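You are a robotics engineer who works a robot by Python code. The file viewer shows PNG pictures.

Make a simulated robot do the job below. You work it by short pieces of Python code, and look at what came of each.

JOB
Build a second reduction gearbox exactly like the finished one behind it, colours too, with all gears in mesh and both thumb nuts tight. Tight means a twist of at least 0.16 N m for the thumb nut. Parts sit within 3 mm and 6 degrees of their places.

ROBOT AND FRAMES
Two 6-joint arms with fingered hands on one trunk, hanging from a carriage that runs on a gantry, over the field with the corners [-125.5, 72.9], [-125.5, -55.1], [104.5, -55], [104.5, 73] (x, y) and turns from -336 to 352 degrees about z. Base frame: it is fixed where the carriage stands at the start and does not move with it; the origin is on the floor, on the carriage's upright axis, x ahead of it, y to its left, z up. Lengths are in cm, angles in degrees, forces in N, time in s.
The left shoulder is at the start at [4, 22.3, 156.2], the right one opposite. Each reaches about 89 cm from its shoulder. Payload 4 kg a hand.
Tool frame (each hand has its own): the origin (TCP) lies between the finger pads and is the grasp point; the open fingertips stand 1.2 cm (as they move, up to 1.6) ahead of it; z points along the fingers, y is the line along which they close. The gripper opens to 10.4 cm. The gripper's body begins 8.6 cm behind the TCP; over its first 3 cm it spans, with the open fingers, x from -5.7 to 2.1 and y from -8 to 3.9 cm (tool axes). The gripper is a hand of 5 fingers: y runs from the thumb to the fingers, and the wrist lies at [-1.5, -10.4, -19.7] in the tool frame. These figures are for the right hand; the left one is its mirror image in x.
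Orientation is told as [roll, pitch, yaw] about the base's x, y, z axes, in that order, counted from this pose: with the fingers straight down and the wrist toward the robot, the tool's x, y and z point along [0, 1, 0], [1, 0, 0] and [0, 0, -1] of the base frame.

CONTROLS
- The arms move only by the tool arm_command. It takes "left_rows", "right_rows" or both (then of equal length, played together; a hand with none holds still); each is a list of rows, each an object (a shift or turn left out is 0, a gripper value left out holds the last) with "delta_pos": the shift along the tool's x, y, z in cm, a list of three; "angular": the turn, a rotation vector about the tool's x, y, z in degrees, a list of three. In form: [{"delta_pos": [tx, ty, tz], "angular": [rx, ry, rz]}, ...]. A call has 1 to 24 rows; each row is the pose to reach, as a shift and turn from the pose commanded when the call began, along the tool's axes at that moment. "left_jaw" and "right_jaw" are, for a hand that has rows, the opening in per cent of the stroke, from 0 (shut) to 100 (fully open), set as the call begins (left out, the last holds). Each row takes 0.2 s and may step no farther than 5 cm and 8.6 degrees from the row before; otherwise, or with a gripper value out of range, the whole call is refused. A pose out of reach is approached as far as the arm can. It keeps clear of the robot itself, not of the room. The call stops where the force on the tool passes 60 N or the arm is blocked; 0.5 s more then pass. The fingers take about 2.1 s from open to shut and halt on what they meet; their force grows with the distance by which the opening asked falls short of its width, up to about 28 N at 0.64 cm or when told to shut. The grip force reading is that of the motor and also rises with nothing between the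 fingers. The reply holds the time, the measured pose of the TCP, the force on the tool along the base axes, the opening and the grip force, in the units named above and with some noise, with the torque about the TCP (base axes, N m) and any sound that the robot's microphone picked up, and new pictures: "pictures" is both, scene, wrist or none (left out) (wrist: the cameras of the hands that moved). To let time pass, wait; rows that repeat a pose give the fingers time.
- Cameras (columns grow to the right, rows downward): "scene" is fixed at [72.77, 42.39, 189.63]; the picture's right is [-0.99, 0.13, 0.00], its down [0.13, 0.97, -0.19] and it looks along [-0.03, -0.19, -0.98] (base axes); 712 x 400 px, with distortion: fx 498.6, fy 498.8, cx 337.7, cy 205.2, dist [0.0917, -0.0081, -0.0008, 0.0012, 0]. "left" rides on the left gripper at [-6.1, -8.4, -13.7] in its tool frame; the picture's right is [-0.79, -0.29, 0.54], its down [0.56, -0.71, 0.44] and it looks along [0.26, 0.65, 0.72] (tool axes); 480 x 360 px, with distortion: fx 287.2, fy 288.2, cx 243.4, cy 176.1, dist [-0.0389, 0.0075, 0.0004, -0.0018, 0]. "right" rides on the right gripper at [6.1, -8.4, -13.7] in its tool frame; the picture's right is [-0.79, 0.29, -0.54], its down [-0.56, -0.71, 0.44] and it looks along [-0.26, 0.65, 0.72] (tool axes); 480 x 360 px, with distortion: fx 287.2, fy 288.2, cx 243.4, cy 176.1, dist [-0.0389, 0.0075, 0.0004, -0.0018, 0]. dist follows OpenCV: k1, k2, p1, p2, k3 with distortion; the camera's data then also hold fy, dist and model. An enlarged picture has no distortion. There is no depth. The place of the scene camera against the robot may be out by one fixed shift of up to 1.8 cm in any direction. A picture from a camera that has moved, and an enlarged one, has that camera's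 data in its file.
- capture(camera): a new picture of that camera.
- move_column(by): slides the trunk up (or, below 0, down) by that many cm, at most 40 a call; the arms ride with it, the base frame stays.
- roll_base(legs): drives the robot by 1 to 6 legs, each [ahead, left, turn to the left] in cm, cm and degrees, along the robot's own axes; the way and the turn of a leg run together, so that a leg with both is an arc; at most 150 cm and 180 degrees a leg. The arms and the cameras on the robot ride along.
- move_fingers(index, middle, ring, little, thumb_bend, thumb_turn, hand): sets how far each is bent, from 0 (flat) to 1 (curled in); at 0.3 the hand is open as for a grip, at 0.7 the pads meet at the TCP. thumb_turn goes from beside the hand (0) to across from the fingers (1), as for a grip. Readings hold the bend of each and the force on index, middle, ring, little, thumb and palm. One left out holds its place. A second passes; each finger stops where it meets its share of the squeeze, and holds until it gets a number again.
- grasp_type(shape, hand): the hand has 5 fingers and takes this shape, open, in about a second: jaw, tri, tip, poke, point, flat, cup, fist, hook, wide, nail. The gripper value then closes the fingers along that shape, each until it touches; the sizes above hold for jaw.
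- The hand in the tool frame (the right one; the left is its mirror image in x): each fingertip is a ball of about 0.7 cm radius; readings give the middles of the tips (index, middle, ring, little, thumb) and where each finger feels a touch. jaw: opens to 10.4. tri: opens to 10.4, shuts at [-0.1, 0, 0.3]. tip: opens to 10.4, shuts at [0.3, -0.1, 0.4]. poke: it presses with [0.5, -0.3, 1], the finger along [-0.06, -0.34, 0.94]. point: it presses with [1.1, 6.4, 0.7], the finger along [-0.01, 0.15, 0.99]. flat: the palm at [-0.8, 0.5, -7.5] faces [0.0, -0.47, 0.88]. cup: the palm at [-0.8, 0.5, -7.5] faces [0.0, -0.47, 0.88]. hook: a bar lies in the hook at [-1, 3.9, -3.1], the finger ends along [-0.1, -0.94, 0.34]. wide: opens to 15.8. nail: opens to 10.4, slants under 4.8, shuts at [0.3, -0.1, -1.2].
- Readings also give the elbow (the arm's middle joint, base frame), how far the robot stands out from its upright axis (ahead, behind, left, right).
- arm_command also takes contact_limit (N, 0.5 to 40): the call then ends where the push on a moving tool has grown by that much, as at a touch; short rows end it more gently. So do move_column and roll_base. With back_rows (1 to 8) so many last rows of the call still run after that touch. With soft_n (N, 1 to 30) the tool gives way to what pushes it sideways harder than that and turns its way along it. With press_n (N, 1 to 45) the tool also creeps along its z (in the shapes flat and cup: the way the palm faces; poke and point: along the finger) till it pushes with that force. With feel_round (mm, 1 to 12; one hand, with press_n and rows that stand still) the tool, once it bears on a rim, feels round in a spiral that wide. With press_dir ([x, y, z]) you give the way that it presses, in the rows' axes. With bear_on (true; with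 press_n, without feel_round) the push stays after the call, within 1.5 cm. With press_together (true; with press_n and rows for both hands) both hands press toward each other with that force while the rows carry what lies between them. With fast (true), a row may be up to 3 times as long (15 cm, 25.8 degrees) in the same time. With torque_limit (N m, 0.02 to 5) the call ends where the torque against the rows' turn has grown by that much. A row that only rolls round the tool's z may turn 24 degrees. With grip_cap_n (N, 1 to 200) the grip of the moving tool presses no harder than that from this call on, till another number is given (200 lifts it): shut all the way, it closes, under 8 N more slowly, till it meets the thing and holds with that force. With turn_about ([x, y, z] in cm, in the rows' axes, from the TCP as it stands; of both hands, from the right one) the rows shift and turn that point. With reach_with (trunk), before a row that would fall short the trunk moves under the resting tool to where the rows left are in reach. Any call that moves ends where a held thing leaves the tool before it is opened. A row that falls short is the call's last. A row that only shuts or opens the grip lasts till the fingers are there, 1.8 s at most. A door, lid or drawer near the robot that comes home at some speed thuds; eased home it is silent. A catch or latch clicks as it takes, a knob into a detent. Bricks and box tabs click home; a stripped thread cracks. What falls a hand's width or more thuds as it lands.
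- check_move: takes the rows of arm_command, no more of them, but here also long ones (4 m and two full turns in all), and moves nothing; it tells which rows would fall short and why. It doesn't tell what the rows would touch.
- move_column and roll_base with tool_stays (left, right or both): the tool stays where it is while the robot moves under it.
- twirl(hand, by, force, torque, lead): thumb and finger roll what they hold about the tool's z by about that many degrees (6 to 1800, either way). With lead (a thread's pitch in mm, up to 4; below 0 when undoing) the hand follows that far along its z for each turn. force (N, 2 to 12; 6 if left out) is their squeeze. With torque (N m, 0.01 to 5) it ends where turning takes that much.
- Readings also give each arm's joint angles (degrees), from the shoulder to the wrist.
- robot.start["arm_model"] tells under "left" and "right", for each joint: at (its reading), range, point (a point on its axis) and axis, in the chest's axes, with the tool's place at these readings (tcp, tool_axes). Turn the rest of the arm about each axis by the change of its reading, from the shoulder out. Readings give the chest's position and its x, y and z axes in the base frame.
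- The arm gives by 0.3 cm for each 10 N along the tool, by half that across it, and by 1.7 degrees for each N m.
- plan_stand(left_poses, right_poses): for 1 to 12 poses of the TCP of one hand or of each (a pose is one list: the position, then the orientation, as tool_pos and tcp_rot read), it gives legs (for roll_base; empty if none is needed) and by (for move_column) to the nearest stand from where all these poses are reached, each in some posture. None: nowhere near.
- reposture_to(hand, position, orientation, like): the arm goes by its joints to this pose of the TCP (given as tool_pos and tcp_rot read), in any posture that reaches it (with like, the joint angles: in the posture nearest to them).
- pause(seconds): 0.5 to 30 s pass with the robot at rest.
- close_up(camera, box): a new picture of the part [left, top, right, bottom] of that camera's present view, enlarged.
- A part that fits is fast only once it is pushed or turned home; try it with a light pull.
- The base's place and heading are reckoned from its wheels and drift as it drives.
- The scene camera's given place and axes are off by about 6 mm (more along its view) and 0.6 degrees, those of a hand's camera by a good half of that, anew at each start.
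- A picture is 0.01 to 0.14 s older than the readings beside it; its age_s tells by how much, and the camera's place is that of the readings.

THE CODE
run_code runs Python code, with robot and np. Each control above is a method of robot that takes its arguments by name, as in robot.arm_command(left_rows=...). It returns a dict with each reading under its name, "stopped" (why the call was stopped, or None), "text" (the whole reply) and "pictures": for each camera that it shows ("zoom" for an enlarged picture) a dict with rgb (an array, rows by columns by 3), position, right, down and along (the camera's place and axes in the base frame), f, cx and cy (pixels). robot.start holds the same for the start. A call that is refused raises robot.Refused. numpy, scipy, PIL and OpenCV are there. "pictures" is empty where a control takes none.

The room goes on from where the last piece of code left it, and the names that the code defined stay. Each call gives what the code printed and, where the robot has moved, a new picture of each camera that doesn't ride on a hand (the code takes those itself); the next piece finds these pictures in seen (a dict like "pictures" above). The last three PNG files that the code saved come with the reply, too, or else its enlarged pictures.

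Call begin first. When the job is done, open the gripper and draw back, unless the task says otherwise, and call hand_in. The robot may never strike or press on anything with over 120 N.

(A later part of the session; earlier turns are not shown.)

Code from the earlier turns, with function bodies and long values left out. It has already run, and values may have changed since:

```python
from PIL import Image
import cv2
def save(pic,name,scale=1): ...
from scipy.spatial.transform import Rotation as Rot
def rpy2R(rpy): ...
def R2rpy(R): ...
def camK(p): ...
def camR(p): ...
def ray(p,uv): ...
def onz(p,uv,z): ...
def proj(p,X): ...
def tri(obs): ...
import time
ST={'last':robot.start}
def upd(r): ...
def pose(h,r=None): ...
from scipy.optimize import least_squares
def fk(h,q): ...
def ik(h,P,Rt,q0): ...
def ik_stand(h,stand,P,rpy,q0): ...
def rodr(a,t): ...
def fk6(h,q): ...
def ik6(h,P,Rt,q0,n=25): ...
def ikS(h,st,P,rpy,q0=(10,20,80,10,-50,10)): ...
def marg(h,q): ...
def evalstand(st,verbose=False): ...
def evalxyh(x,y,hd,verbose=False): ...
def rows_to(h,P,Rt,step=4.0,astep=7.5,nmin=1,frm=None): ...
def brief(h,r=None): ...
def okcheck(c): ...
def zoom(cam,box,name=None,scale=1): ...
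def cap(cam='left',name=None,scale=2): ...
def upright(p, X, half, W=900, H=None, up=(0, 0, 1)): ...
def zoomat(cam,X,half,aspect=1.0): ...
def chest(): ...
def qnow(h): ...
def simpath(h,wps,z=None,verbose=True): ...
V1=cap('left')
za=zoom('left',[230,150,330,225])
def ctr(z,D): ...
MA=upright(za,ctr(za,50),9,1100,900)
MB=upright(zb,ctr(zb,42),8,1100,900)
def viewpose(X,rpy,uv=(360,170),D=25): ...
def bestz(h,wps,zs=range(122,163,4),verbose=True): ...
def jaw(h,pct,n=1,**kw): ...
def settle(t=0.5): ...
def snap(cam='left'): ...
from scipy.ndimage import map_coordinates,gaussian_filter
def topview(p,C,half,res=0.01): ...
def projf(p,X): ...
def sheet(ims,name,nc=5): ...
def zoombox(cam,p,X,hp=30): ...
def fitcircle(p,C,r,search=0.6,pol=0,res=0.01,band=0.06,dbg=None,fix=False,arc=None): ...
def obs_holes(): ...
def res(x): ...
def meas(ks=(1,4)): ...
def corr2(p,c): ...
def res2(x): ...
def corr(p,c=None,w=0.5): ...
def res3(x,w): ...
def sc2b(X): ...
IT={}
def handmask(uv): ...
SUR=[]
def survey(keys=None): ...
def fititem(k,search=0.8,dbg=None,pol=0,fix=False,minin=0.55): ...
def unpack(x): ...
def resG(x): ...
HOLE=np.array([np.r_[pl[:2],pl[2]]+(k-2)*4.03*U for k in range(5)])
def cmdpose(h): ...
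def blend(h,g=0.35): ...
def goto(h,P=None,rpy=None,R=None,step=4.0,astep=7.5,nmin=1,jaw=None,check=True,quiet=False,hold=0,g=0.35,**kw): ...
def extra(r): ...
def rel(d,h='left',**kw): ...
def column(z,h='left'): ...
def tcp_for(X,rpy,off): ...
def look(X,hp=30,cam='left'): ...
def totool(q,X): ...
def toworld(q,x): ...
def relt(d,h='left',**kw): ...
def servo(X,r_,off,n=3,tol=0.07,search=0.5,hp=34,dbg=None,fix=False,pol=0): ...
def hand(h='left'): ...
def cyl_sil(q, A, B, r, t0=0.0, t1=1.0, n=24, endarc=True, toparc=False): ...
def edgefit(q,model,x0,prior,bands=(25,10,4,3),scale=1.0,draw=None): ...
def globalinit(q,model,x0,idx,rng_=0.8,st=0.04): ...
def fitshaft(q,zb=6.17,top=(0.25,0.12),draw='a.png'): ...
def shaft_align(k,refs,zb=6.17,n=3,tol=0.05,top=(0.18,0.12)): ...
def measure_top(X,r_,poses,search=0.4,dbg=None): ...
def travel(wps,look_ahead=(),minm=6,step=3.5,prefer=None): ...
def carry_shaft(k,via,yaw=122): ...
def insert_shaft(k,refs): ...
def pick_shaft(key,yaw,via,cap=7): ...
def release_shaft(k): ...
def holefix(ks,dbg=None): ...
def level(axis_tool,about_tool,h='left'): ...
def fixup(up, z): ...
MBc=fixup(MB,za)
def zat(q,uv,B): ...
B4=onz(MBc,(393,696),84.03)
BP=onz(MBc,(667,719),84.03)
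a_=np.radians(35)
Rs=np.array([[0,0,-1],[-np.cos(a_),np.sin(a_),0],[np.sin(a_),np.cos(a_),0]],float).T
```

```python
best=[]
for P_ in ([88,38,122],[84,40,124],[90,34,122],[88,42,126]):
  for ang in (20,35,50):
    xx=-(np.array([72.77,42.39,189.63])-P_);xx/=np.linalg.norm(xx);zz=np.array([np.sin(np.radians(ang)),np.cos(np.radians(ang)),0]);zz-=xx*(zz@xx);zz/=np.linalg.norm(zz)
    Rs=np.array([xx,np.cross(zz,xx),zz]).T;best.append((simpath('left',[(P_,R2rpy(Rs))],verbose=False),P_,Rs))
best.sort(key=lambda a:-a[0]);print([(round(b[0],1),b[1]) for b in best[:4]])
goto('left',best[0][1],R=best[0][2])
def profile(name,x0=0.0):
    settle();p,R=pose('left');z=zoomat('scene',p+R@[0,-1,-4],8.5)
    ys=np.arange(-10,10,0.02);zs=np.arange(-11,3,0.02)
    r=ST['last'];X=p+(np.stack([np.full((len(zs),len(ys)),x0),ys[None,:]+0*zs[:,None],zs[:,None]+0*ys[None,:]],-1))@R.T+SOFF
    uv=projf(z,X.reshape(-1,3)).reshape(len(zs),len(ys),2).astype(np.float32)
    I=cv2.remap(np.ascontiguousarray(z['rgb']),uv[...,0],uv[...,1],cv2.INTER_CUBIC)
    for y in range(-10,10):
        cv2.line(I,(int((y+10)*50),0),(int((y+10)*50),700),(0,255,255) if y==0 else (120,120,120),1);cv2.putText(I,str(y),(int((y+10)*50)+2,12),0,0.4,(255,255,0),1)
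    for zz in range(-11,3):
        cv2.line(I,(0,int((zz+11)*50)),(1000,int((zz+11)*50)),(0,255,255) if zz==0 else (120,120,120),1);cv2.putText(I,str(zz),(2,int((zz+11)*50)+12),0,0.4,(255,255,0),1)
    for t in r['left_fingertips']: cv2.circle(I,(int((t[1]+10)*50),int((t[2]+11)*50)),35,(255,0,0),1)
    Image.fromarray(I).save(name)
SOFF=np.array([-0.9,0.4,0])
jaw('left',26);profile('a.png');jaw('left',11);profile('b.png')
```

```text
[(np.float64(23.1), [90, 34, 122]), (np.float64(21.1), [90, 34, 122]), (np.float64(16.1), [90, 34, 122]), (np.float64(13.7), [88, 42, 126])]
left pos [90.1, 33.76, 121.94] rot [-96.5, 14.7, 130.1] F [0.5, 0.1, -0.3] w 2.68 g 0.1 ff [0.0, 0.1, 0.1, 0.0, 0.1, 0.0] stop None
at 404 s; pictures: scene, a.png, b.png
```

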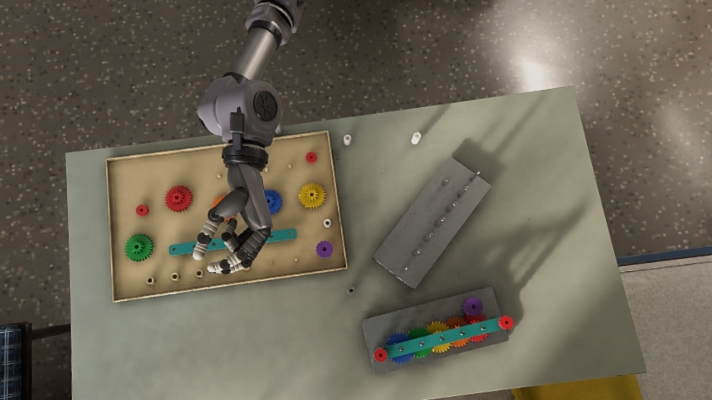

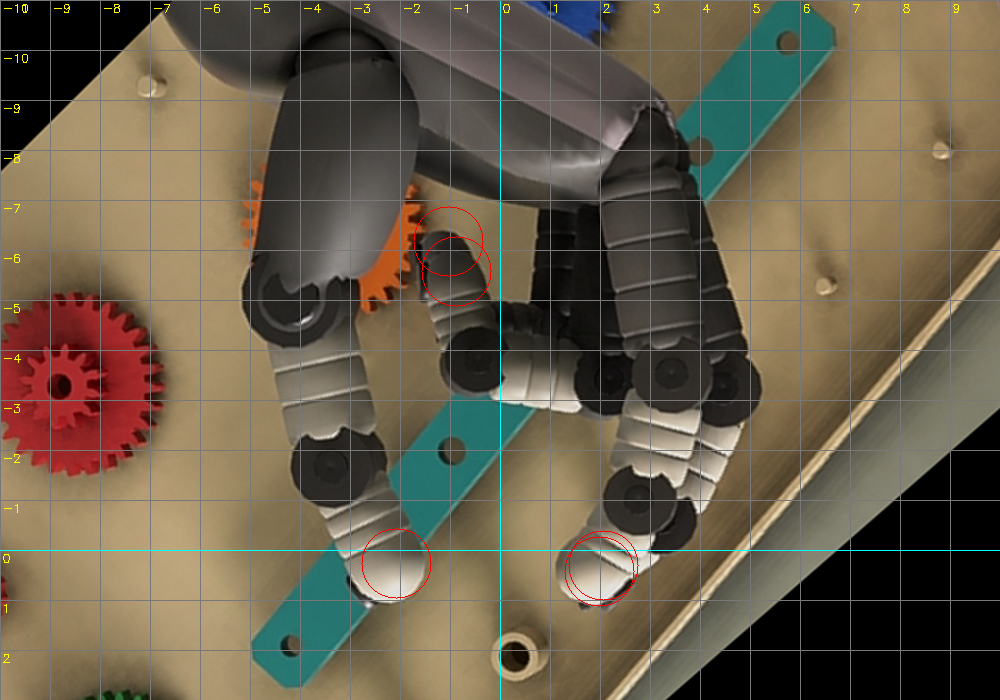

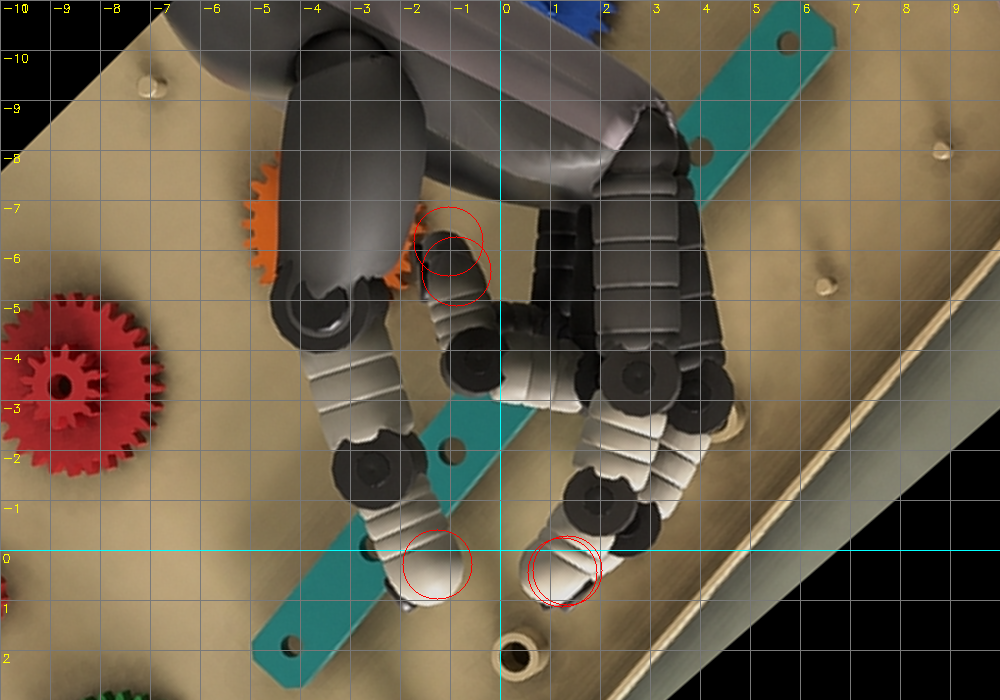

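```python
goto('left',[86,26,106],[0,0,80]);goto('left',[88,20,97],[0,0,75])
for k in range(5):
    print(k,[(z,round(marg('left',ikS('left',chest()[:3]+(z,),np.r_[HOLE[k][:2],86],[0,0,97])[0])),round(marg('left',ikS('left',chest()[:3]+(z,),np.r_[HOLE[k][:2],95],[0,0,97])[0]))) for z in (142,146,150,154)])
for key in ('red','green','orange','nut1'):
    for yaw in (30,45,60,75):
        o=[]
        for z in (138,144,150,156):
            q1,e1=ikS('left',chest()[:3]+(z,),np.r_[IT[key][:2],84],[0,0,yaw]);q2,e2=ikS('left',chest()[:3]+(z,),np.r_[IT[key][:2],94],[0,0,yaw],q1)
            o.append(round(min(marg('left',q1),marg('left',q2))) if max(e1,e2)<0.1 else None)
        print(key,yaw,o)
ims=[]
for key,vi in (('red',5),('red',6),('blue',8),('yellow',0)):
    q=corr(SUR[vi][1][key]);ims.append(topview(q,IT[key],3.3,0.015))
sheet(ims,'a.png',2)
```

```text
left pos [86.03, 25.8, 106.07] rot [-0.1, 0.3, 80.3] F [0.9, 0.5, 0.1] w 0.97 g 0.1 ff [0.0, 0.0, 0.0, 0.1, 0.0, 0.0] stop None
left pos [87.81, 20.16, 96.75] rot [0.0, -0.1, 75.0] F [0.2, 0.8, 0.2] w 0.97 g 0.0 ff [0.0, 0.0, 0.0, 0.0, 0.0, 0.0] stop None
0 [(142, 22, 1), (146, 21, 18), (150, 21, 21), (154, -3, 22)]
1 [(142, 27, 21), (146, 25, 27), (150, 22, 27), (154, 16, 26)]
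2 [(142, 32, 33), (146, 28, 34), (150, 19, 32), (154, 8, 29)]
3 [(142, 35, 42), (146, 29, 40), (150, 5, 36), (154, -1, 31)]
4 [(142, 37, 48), (146, 26, 44), (150, 7, 38), (154, -13, 30)]
red 30 [8, 10, 12, 14]
red 45 [3, 5, 8, 10]
red 60 [None, 1, 4, 7]
red 75 [None, None, 1, 5]
green 30 [8, 9, None, None]
green 45 [4, 6, None, None]
green 60 [1, 3, None, None]
green 75 [None, 1, None, None]
orange 30 [28, 28, 27, 27]
orange 45 [24, 24, 24, 24]
orange 60 [18, 19, 20, 20]
orange 75 [12, 14, 15, 17]
nut1 30 [None, 3, 5, None]
nut1 45 [None, None, 2, None]
nut1 60 [None, None, None, None]
nut1 75 [None, None, None, None]
at 408 s; pictures: scene, a.png
```

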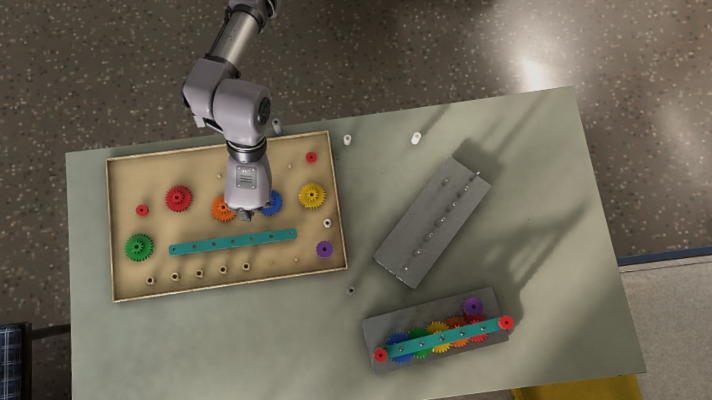

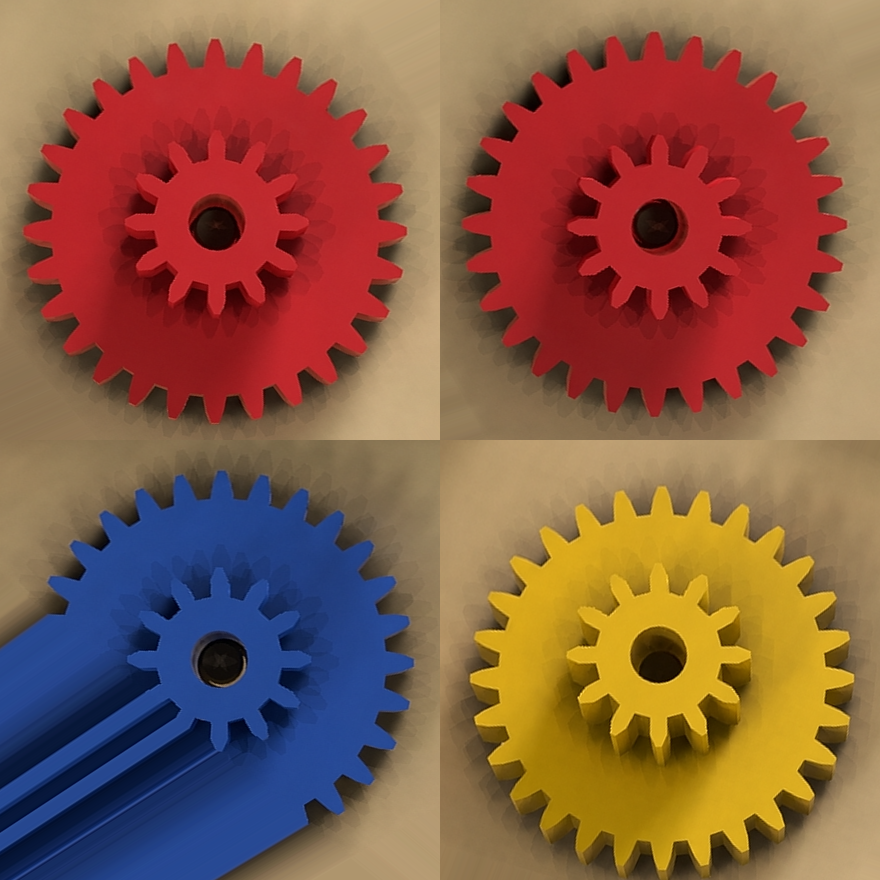

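```python
def approach(key,yaw,via,opening,off,rfit,hover=2.6,minm=3,depth=3.0,fix=False,hp=34,pol=0):
    rp=[0,0,yaw];X=IT[key];P=tcp_for(X,rp,[off[0],off[1],hover]);jaw('left',opening)
    travel(via+[(P+[0,0,4],rp),(P,rp)],[(P-[0,0,depth],rp),(P+[0,0,7],rp)],minm=minm)
    dbg=[];W,t=servo(X,rfit,off,n=4,tol=0.09,dbg=dbg,fix=fix,hp=hp,pol=pol);sheet(dbg,'c.png');return W,t
W,t=approach('red',45,[([98,17,96],[0,0,55])],34,[0.12,0.0],0.41)
r=relt([0,0,t[2]-0.9],step=0.6,contact_limit=3)
r=relt([0,0,1.1],step=0.08,contact_limit=1.8);settle();hand()
save(look(IT['red'],70),'a.png',2)
```

```text
trunk 158 margin 10.5
left pos [105.15, 14.82, 86.68] rot [0.3, -0.1, 44.7] F [0.5, -0.2, -0.2] w 3.22 g 0.0 ff [0.0, 0.1, 0.0, 0.0, 0.0, 0.0] stop None
 servo [104.94  14.86  84.01] r 0.42 1.0 tool [ 0.24 -0.13  2.7 ]
 servo [104.86  14.8   84.01] r 0.42 1.0 tool [0.1  0.02 2.63]
left pos [104.85, 14.7, 84.97] rot [0.3, 0.0, 44.7] F [-0.9, 0.0, 0.3] w 3.22 g 0.0 ff [0.0, 0.0, 0.1, 0.0, 0.0, 0.1] stop None
left pos [104.81, 14.86, 84.37] rot [0.3, 0.0, 44.7] F [0.9, 0.9, 0.5] w 3.41 g 0.0 ff [0.1, 0.1, 0.0, 0.1, 0.1, 0.1] stop stopped in row 10 (left hand): the force on the tool changed by as much as was asked; the commanded pose now lies on the row's line, as far along as the tool got
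tips [[-0.78, 2.45, 0.36], [0.98, 2.4, 0.38]] [-0.03, -2.57, 0.33] touch None ff [0.2, 0.0, 0.1, 0.1, 0.1, 0.2] F [0.0, -0.03, 0.36]
at 420 s; pictures: scene, c.png, a.png
```

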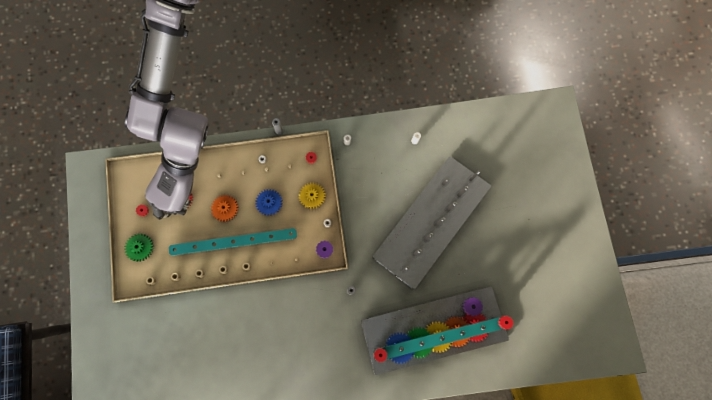

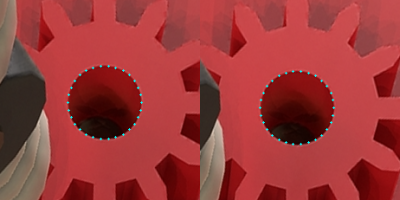

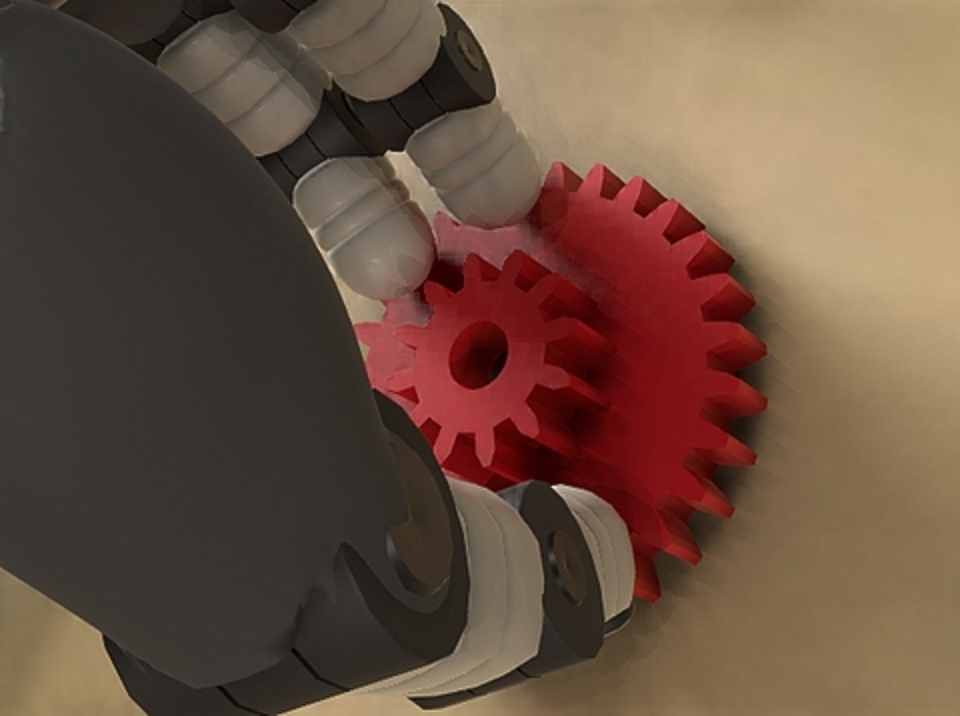

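```python
r=relt([0,0,0.45],step=0.05,contact_limit=2.6);settle();hand()
jaw('left',0,grip_cap_n=9);settle(1);hand();brief('left');zp=corr(snap())['tcp'][2];print(zp)
save(look(IT['red'],70),'b.png',2)
rel([0,0,2.0],step=0.3);settle();hand()
q=look(IT['red']+[0,0,2],70);save(q,'a.png',2)
```

```text
left pos [104.83, 14.88, 84.35] rot [0.3, 0.0, 44.7] F [0.6, -0.1, 0.7] w 3.42 g 0.1 ff [0.9, 0.1, 0.0, 0.0, 0.0, 0.0] stop stopped in row 3 (left hand): the force on the tool changed by as much as was asked; the commanded pose now lies on the row's line, as far along as the tool got
tips [[-0.73, 2.53, 0.42], [0.98, 2.4, 0.38]] [-0.03, -2.57, 0.33] touch [[-0.81, 2.61, 1.2], None, None, None, None] ff [0.5, 0.1, 0.0, 0.0, 0.1, 0.0] F [0.16, -0.07, 0.41]
tips [[-0.65, 1.59, 0.41], [1.03, 1.59, 0.35]] [0.01, -1.94, 0.14] touch [[-0.46, 1.39, 0.64], [0.58, 1.32, 0.37], None, None, [-0.07, -1.22, 0.31]] ff [4.8, 3.6, 0.0, 0.0, 4.4, 0.0] F [0.8, 0.63, 0.89]
left pos [104.78, 14.67, 84.33] rot [0.3, -0.1, 44.7] F [0.8, 0.63, 0.89] w 2.19 g 8.0 ff [4.8, 3.6, 0.0, 0.0, 4.4, 0.0] stop None
84.31996735159935
left pos [104.67, 14.58, 86.26] rot [0.2, 0.0, 44.7] F [-0.8, 0.6, 0.1] w 0.28 g 0.1 ff [0.1, 0.0, 0.0, 0.1, 0.0, 0.0] stop stopped in row 7 (left hand): the held thing left the tool; the commanded pose is now the measured one
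tips [[-0.62, 0.5, 0.43], [0.97, 0.34, 0.31]] [0.06, -0.6, 0.21] touch None ff [0.0, 0.0, 0.1, 0.1, 0.0, 0.0] F [-0.21, 0.38, 0.38]
at 427 s; pictures: scene, b.png, a.png
```

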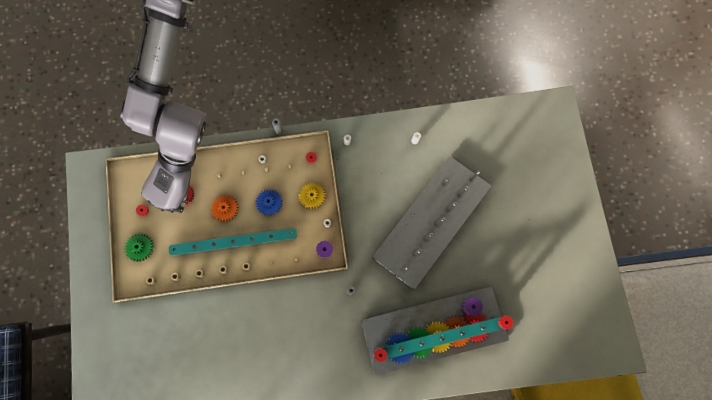

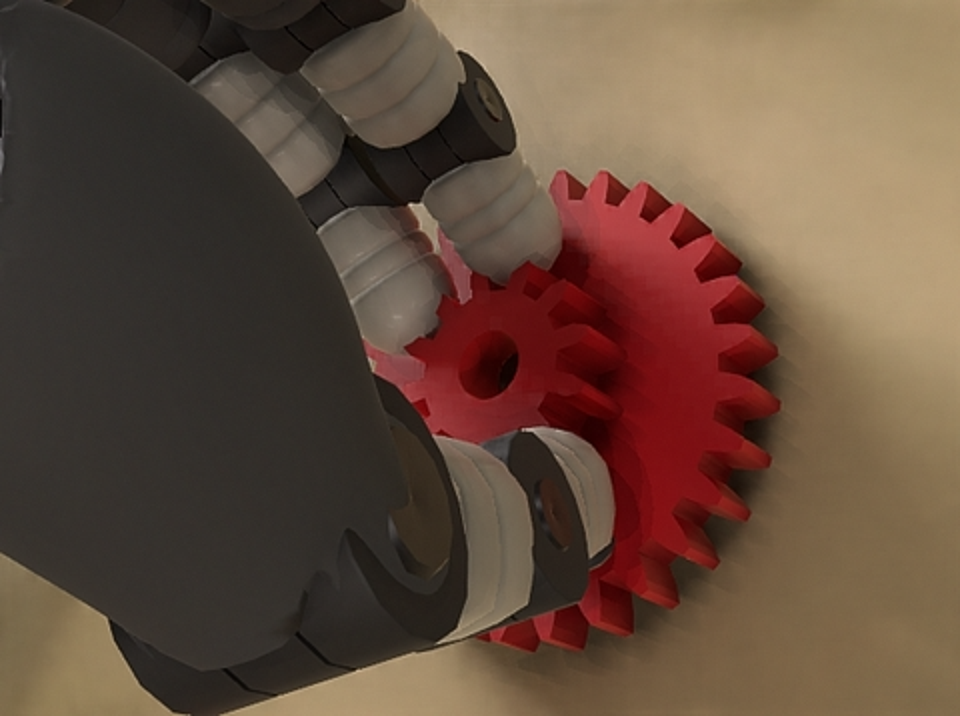

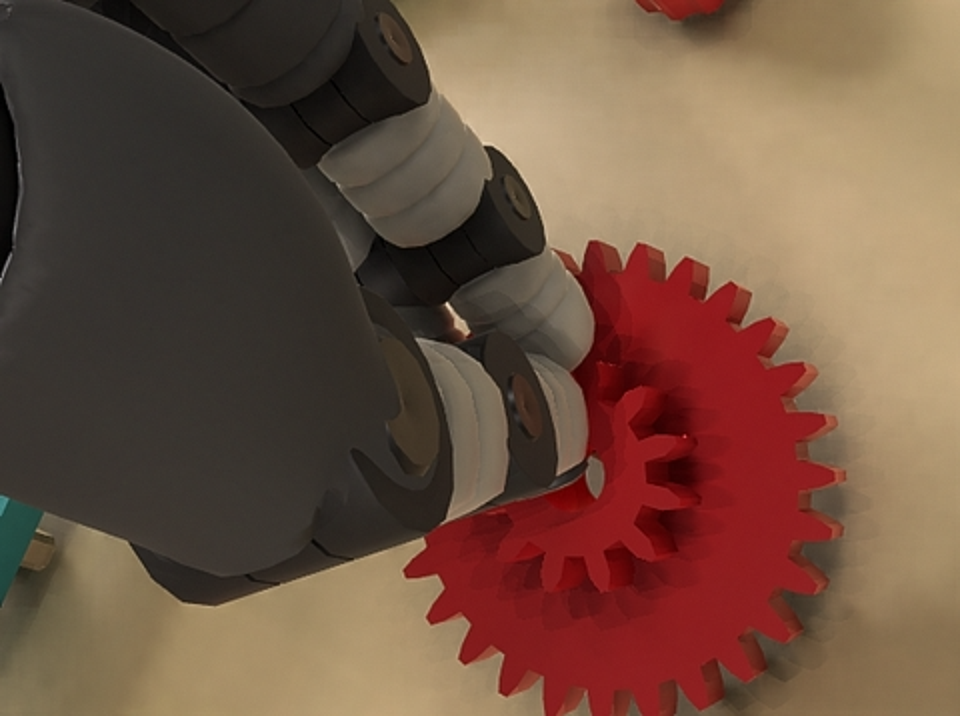

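```python
rel([0,0,5],step=1);rel([-3,2,0],quiet=True);settle(1)
q=look(IT['red'],60);save(q,'a.png',2)
z=zoomat('scene',IT['red']+SOFF,5);save(z,'b.png')
```

```text
left pos [104.66, 14.68, 91.28] rot [0.3, 0.0, 44.7] F [0.0, -0.1, 0.3] w 0.0 g 8.9 ff [0.0, 0.0, 0.1, 0.1, 0.1, 0.0] stop None
at 430 s; pictures: scene, a.png, b.png
```

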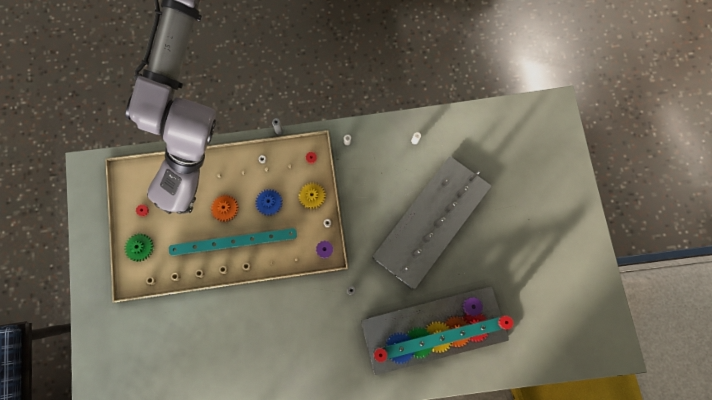

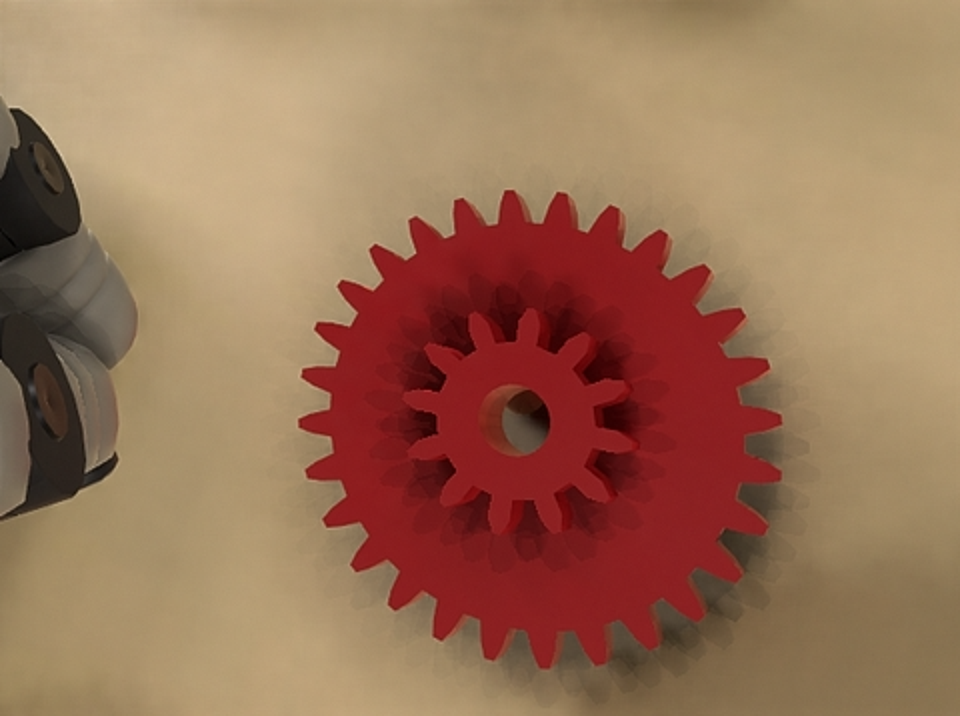

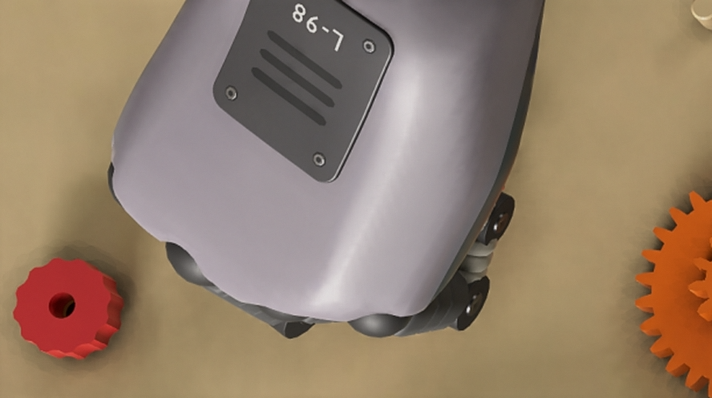

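```python
RV=[look(IT['red'],60)];ims=[]
for P_,r_ in [([96,12,93],[0,0,60]),([99,9,92],[0,-20,50]),([97,19,92],[0,-15,15])]:
    m=simpath('left',[(P_,r_)],verbose=False)
    if m<2: print('skip',P_,m);continue
    goto('left',P_,r_,quiet=True);settle();RV.append(look(IT['red'],50))
for q in RV: ims.append(upright(q,IT['red']-[0,0,0.5],4.5,600)['rgb'])
sheet(ims,'a.png',2)
z=zoomat('scene',IT['red']+SOFF,5);save(z,'b.png')
```

```text
at 435 s; pictures: scene, a.png, b.png
```

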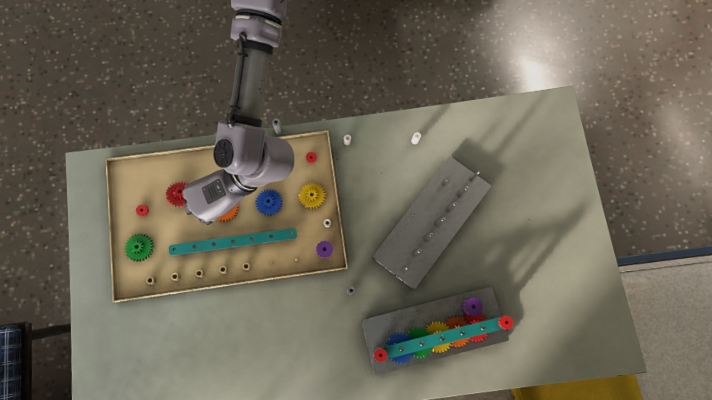

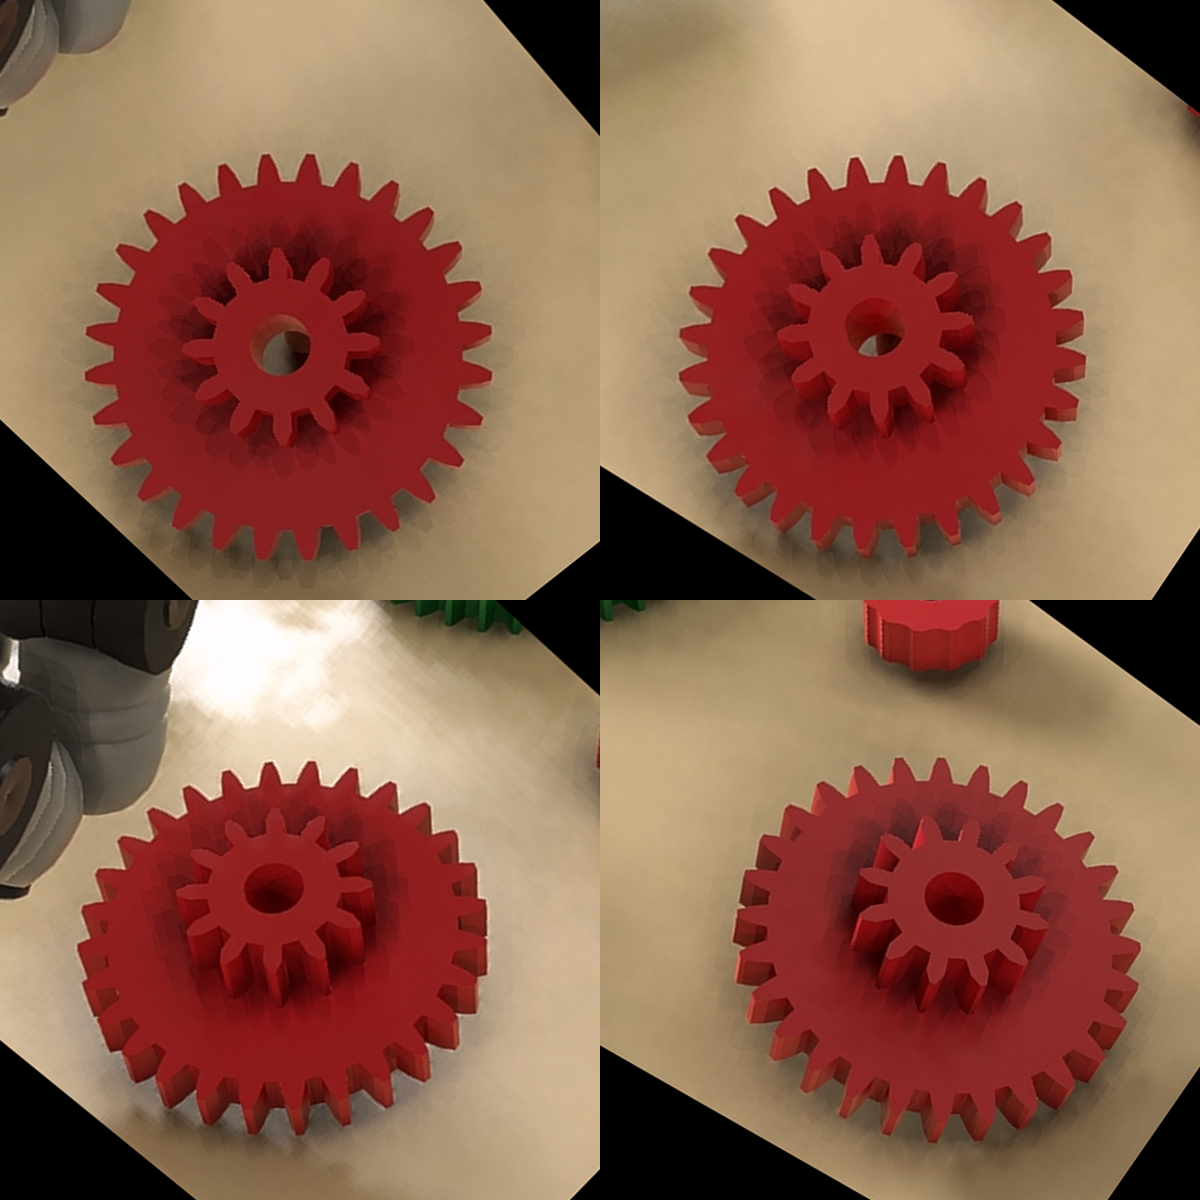

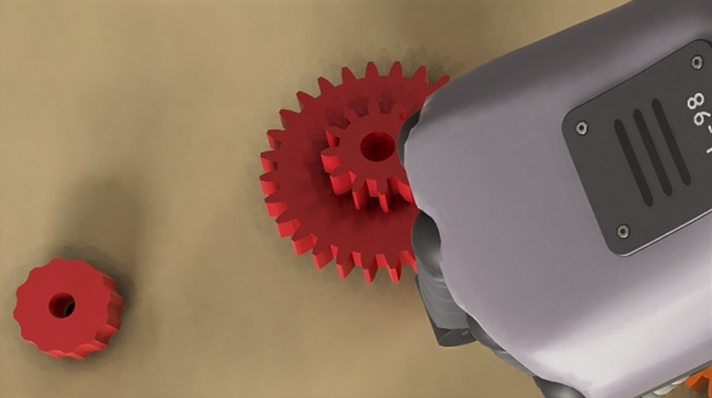

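```python
GS=dict(hp=0.9,hw=0.8,Wt=2.96,Wr=2.54,W1=0.17,W2=0.125,W3=0.08,Pt=1.39,Pr=0.95,P1=0.12,P2=0.12,P3=0.075,rb=0.415)
def toothpts(N,rt,rr,rs,ws,z):
    P=[];T=[]
    sl=np.gradient(np.array(ws),np.array(rs))
    loc=[((rt,0),(0,1)),((rr*np.cos(np.pi/N),rr*np.sin(np.pi/N)),(-np.sin(np.pi/N),np.cos(np.pi/N)))]
    for r_,w,s_ in zip(rs,ws,sl): loc+=[((r_,w),(1,s_)),((r_,-w),(1,-s_))]
    a=np.arange(N)*2*np.pi/N;c,s=np.cos(a),np.sin(a)
    for (x_,y_),(tx,ty) in loc:
        P.append(np.c_[c*x_-s*y_,s*x_+c*y_,np.full(N,z)]);T.append(np.c_[c*tx-s*ty,s*tx+c*ty,np.zeros(N)])
    return np.vstack(P),np.vstack(T)
def gearpts(g=None,parts='wpb'):
    g=g or GS;P=[];T=[]
    if 'w' in parts: a,b=toothpts(28,g['Wt'],g['Wr'],[2.64,2.78,2.9],[g['W1'],g['W2'],g['W3']],-g['hp']);P.append(a);T.append(b)
    if 'p' in parts: a,b=toothpts(12,g['Pt'],g['Pr'],[1.05,1.19,1.31],[g['P1'],g['P2'],g['P3']],0);P.append(a);T.append(b)
    if 'b' in parts:
        a=np.arange(32)*2*np.pi/32;P.append(np.c_[g['rb']*np.cos(a),g['rb']*np.sin(a),0*a]);T.append(np.c_[-np.sin(a),np.cos(a),0*a])
    return np.vstack(P),np.vstack(T)
def gR(v): return Rot.from_rotvec(np.radians([v[3],v[4],0])).as_matrix()@rodr((0,0,1),np.radians(v[5]))
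def pmodel(q,v,PT):
    R=gR(v);X=np.array(v[:3])+PT[0]@R.T;uv=projf(q,X);tg=projf(q,X+0.01*PT[1]@R.T)-uv;tg/=np.linalg.norm(tg,axis=1)[:,None];return uv,np.c_[-tg[:,1],tg[:,0]]
def prep(q,s=0.9):
    key='G%s'%s
    if key not in q:
        I=np.log(q['rgb'].astype(float)+12)*60;G=np.stack([gaussian_filter(I[...,k],s) for k in range(3)],-1);GY,GX=np.gradient(G,axis=(0,1));q[key]=(G,GX,GY)
    return q[key]
def escore(q,uv,nr,s=1.5,cap=2.5):
    G,GX,GY=prep(q,s);H,W=G.shape[:2];ok=(uv[:,0]>1)&(uv[:,0]<W-2)&(uv[:,1]>1)&(uv[:,1]<H-2);u=uv[ok,0].round().astype(int);v=uv[ok,1].round().astype(int);n=nr[ok]
    a=np.linalg.norm(GX[v,u]*n[:,:1]+GY[v,u]*n[:,1:],axis=1);b=np.linalg.norm(-GX[v,u]*n[:,1:]+GY[v,u]*n[:,:1],axis=1)
    return np.minimum(np.maximum(a-b,0),cap).sum()
def findedges(q,uv,nr,b):
    G=prep(q)[0];H,W=G.shape[:2];ds=np.arange(-b,b+.01,0.25)
    xs=uv[:,0,None]+nr[:,0,None]*ds;ys=uv[:,1,None]+nr[:,1,None]*ds
    prof=np.stack([map_coordinates(G[...,j],[ys,xs],order=1,mode='nearest') for j in range(3)],-1)
    d0=np.linalg.norm(np.gradient(prof,axis=1),axis=-1)*4;d=d0*np.exp(-0.5*(ds/b)**2);j=d.argmax(1);st=d0[np.arange(len(j)),j]
    ok=(uv[:,0]>2)&(uv[:,0]<W-2)&(uv[:,1]>2)&(uv[:,1]<H-2)&(st>1.2)&(j>0)&(j<len(ds)-1)
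    return uv+nr*ds[j][:,None],ok
def multifit(qs,model,x0,prior,bands=(5,3,2,2),xp=None):
    x=np.array(x0,float);xp=x.copy() if xp is None else np.array(xp,float)
    for b in bands:
        D=[]
        for q in qs: uv,nr=model(q,x);E,ok=findedges(q,uv,nr,b);D.append((E,ok,nr))
        f=lambda v:np.concatenate([((model(q,v)[0]-E)*nr).sum(1)[ok] for q,(E,ok,nr) in zip(qs,D)]+[(v-xp)/np.array(prior)])
        s=least_squares(f,x,loss='cauchy',f_scale=max(0.5,b/4),max_nfev=20);x=s.x
    return x,int((np.abs(s.fun[:-len(x)])<0.8).sum())
def overlay(q,uv,col=(0,255,255)):
    I=cv2.resize(np.ascontiguousarray(q['rgb']),None,fx=2,fy=2,interpolation=cv2.INTER_CUBIC)
    for u in uv: cv2.circle(I,(int(round(u[0]*2+.5)),int(round(u[1]*2+.5))),1,col,-1)
    return I
sk=['hp','Wt','Wr','W1','W2','W3','Pt','Pr','P1','P2','P3']
out=[];ims=[]
for key,vi in (('yellow',0),('yellow',13),('orange',7),('blue',2),('blue',1),('green',5),('orange',3)):
    q=corr(SUR[vi][1][key]);W,rr,inl=fitcircle(q,IT[key],0.415);PT=gearpts()
    ph=max(np.arange(-6,6,0.5),key=lambda a:escore(q,*pmodel(q,np.r_[W,0,0,a],PT)))
    mdl=lambda q,v:pmodel(q,v,gearpts({**GS,**dict(zip(sk,v[6:]))}))
    x,n=multifit([q],mdl,np.r_[W,0,0,ph,[GS[k] for k in sk]],[1,1,0.003,0.02,0.02,10]+[0.3]*len(sk));out.append(x);print(key,x[:6],x[6:].round(3).tolist(),n)
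    ims.append(overlay(q,mdl(q,x)[0]))
sheet(ims[:2],'a.png',2)
```

```text
yellow [76.09 18.3  84.01 -0.   -0.   -0.01] [0.982, 2.976, 2.545, 0.162, 0.135, 0.092, 1.383, 0.943, 0.129, 0.129, 0.08] 348
yellow [76.13 18.18 84.01 -0.    0.   -0.03] [0.977, 2.977, 2.543, 0.163, 0.135, 0.091, 1.378, 0.942, 0.13, 0.13, 0.079] 349
orange [95.26 18.35 84.   -0.   -0.    0.01] [1.021, 2.977, 2.551, 0.168, 0.14, 0.096, 1.383, 0.946, 0.13, 0.13, 0.084] 333
blue [85.68 18.38 84.   -0.    0.    0.02] [0.984, 2.979, 2.547, 0.162, 0.136, 0.093, 1.379, 0.943, 0.129, 0.13, 0.077] 350
blue [85.61 18.32 84.   -0.    0.    0.12] [0.987, 2.98, 2.55, 0.164, 0.136, 0.094, 1.383, 0.944, 0.129, 0.131, 0.08] 345
green [113.87  24.32  84.    -0.     0.    -0.04] [0.983, 2.978, 2.544, 0.163, 0.134, 0.092, 1.383, 0.942, 0.13, 0.129, 0.081] 345
orange [95.28 18.38 84.   -0.    0.    0.05] [0.982, 2.978, 2.547, 0.164, 0.137, 0.093, 1.379, 0.944, 0.129, 0.13, 0.079] 350
at 435 s; pictures: a.png
```

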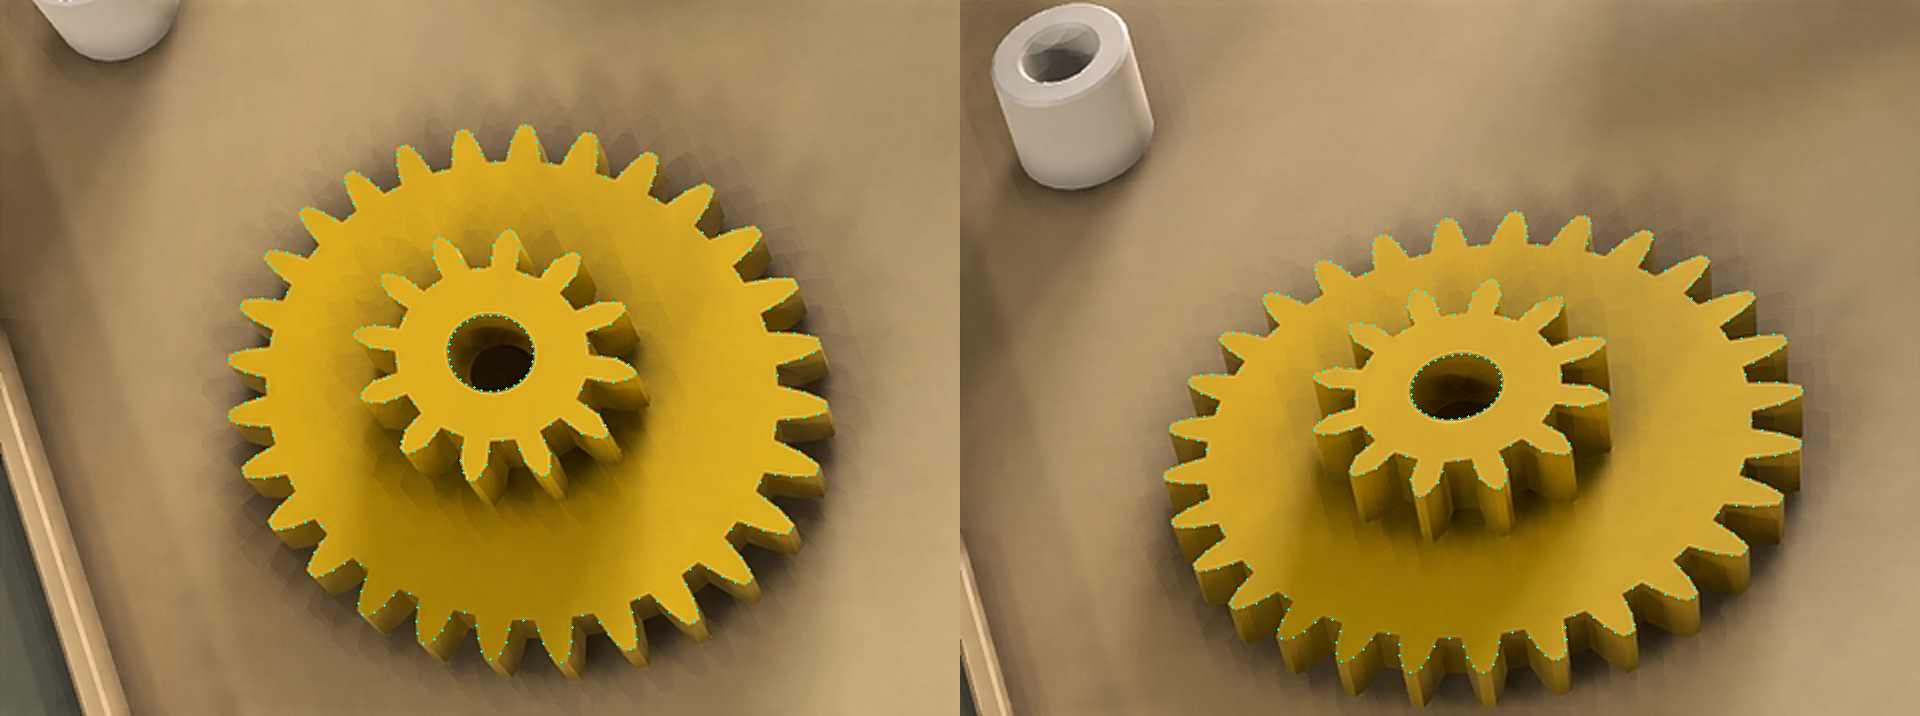

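```python
m_=np.mean(out,0);GS.update(dict(zip(sk,m_[6:])));GS['hp']=0.985;PTG=gearpts();PTP=gearpts(parts='pb');PTW=gearpts(parts='w')
ups=[upright(q,IT['red']-[0,0,0.5],4.5,600) for q in RV]
X,e=tri(list(zip(ups,[(280,345),(275,327),(274,288),(353,298)])));print(X,e)
def geartilt_search(qs,X,txs,tys,phs=np.arange(0,30,2.0)):
    best=[]
    for tx in txs:
        for ty in tys:
            ph=max(phs,key=lambda a:sum(escore(q,*pmodel(q,np.r_[X,tx,ty,a],PTP)) for q in qs))
            for p3 in (ph,ph+30,ph+60):
                for d in (-1.5,0,1.5):
                    v=np.r_[X,tx,ty,p3+d];best.append((sum(escore(q,*pmodel(q,v,PTG),s=2.5,cap=1.5) for q in qs),tuple(v)))
    best.sort(reverse=True);return [np.array(b[1]) for b in best[:6]]
t=time.time();c6=geartilt_search(RV[1:],X,np.arange(8,30,3),np.arange(-12,13,3));print(time.time()-t)
rs=[multifit(RV,lambda q,v:pmodel(q,v,PTG),v,[1,1,1,20,20,20],bands=(8,5,3,2,2)) for v in c6[:3]];print(rs)
xr=max(rs,key=lambda a:a[1])[0];print(xr,gR(xr)[:,2])
sheet([overlay(q,pmodel(q,xr,PTG)[0]) for q in RV[1:3]],'a.png',2)
```

```text
[103.99  13.87  84.78] [0.05, 0.06, 0.03, 0.03]
3.3562448024749756
[(array([104.  ,  13.87,  84.8 ,  12.72, -12.03,   3.6 ]), 748), (array([104.  ,  13.87,  84.8 ,  12.75, -12.01,   3.61]), 736), (array([104.  ,  13.87,  84.8 ,  12.75, -12.  ,   3.61]), 743)]
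[104.    13.87  84.8   12.72 -12.03   3.6 ] [-0.21 -0.22  0.95]
at 435 s; pictures: a.png
```

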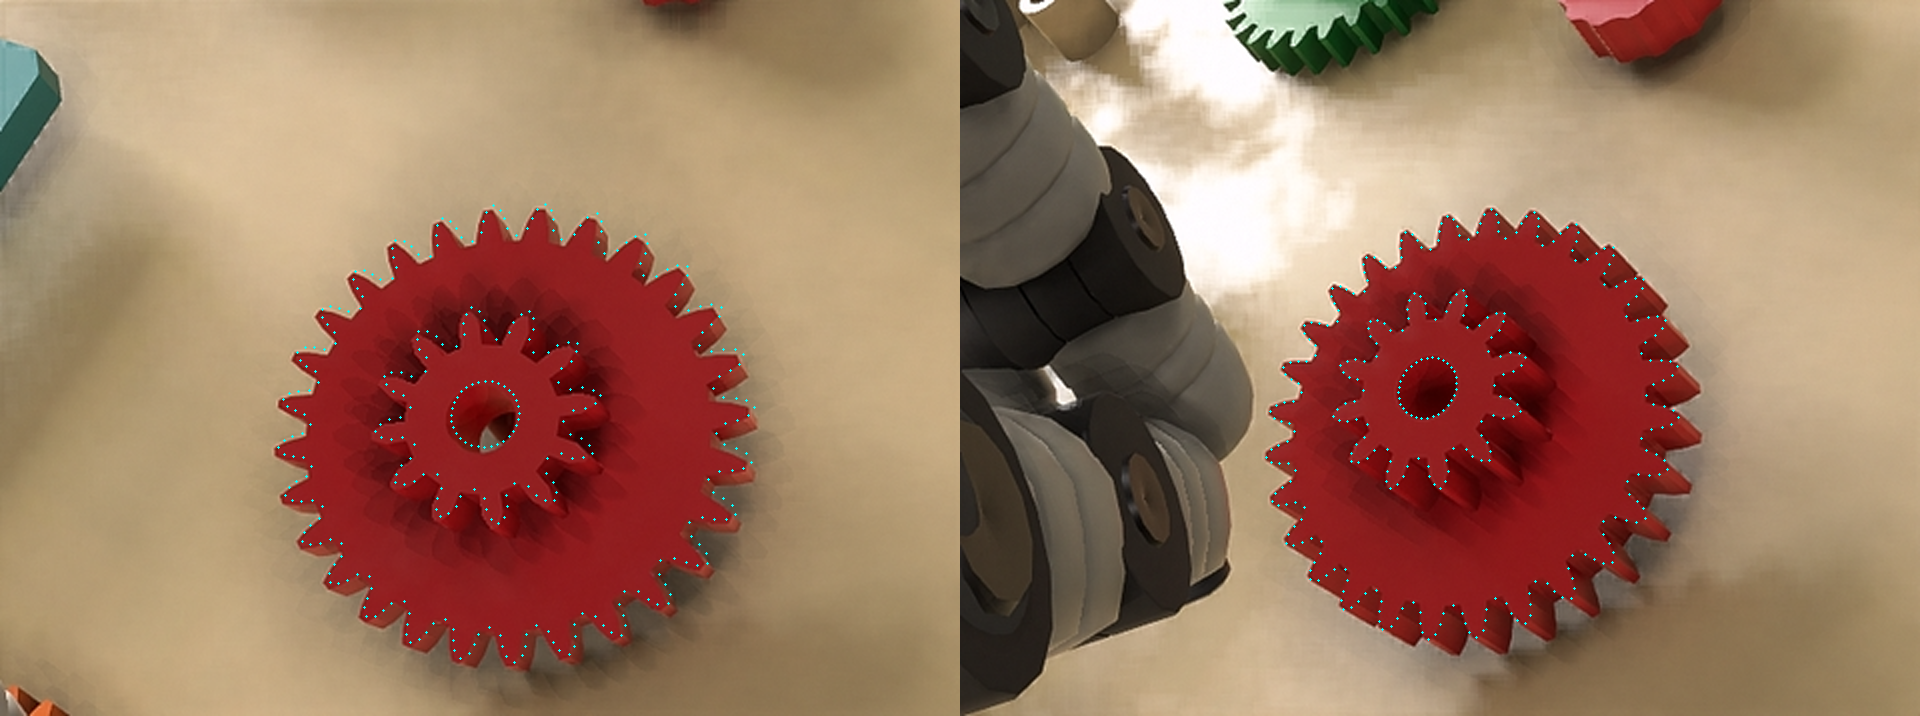

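```python
nG=gR(xr)[:,2];Cw=xr[:3]-nG*(0.985+0.4)
def tilted(yaw,n):
    w=np.cross([0,0,1.],n);return Rot.from_rotvec(w/np.linalg.norm(w)*np.arcsin(np.linalg.norm(w))).as_matrix()@rpy2R([0,0,yaw])
print(chest(),pose('left')[0],qnow('left'))
for yaw in (0,-15,-30,-44):
    Rg=tilted(yaw,nG);P=Cw-Rg@[0.1,0,0.33];rp=R2rpy(Rg)
    lows=[(P+Rg@np.array(t_))[2]-82.25 for t_ in ([0,-4.5,0.28],[-0.9,4.4,0.42],[1.0,4.4,0.4])]
    print(yaw,rp,np.round(lows,2),bestz('left',[(P+nG*7,rp),(P,rp),(P+[0,0,8],rp)],range(138,163,4),False))
```

```text
(97.62, -34.92, np.float64(65.73149894771298), 157.95) [97.07 19.02 91.88] [ 12.1  10.5  59.3  66.4 -52.6 -84.1]
0 [ 12.91 -11.93  -1.35] [0.33 1.84 2.27] (22.3, 154)
-15 [ 15.51  -8.22 -16.12] [0.61 1.51 2.03] (22.9, 154)
-30 [ 17.06  -4.   -30.6 ] [0.94 1.16 1.73] (22.4, 154)
-44 [ 17.51   0.18 -43.97] [1.26 0.83 1.42] (20.9, 150)
at 435 s; pictures: none, as the robot has not moved
```

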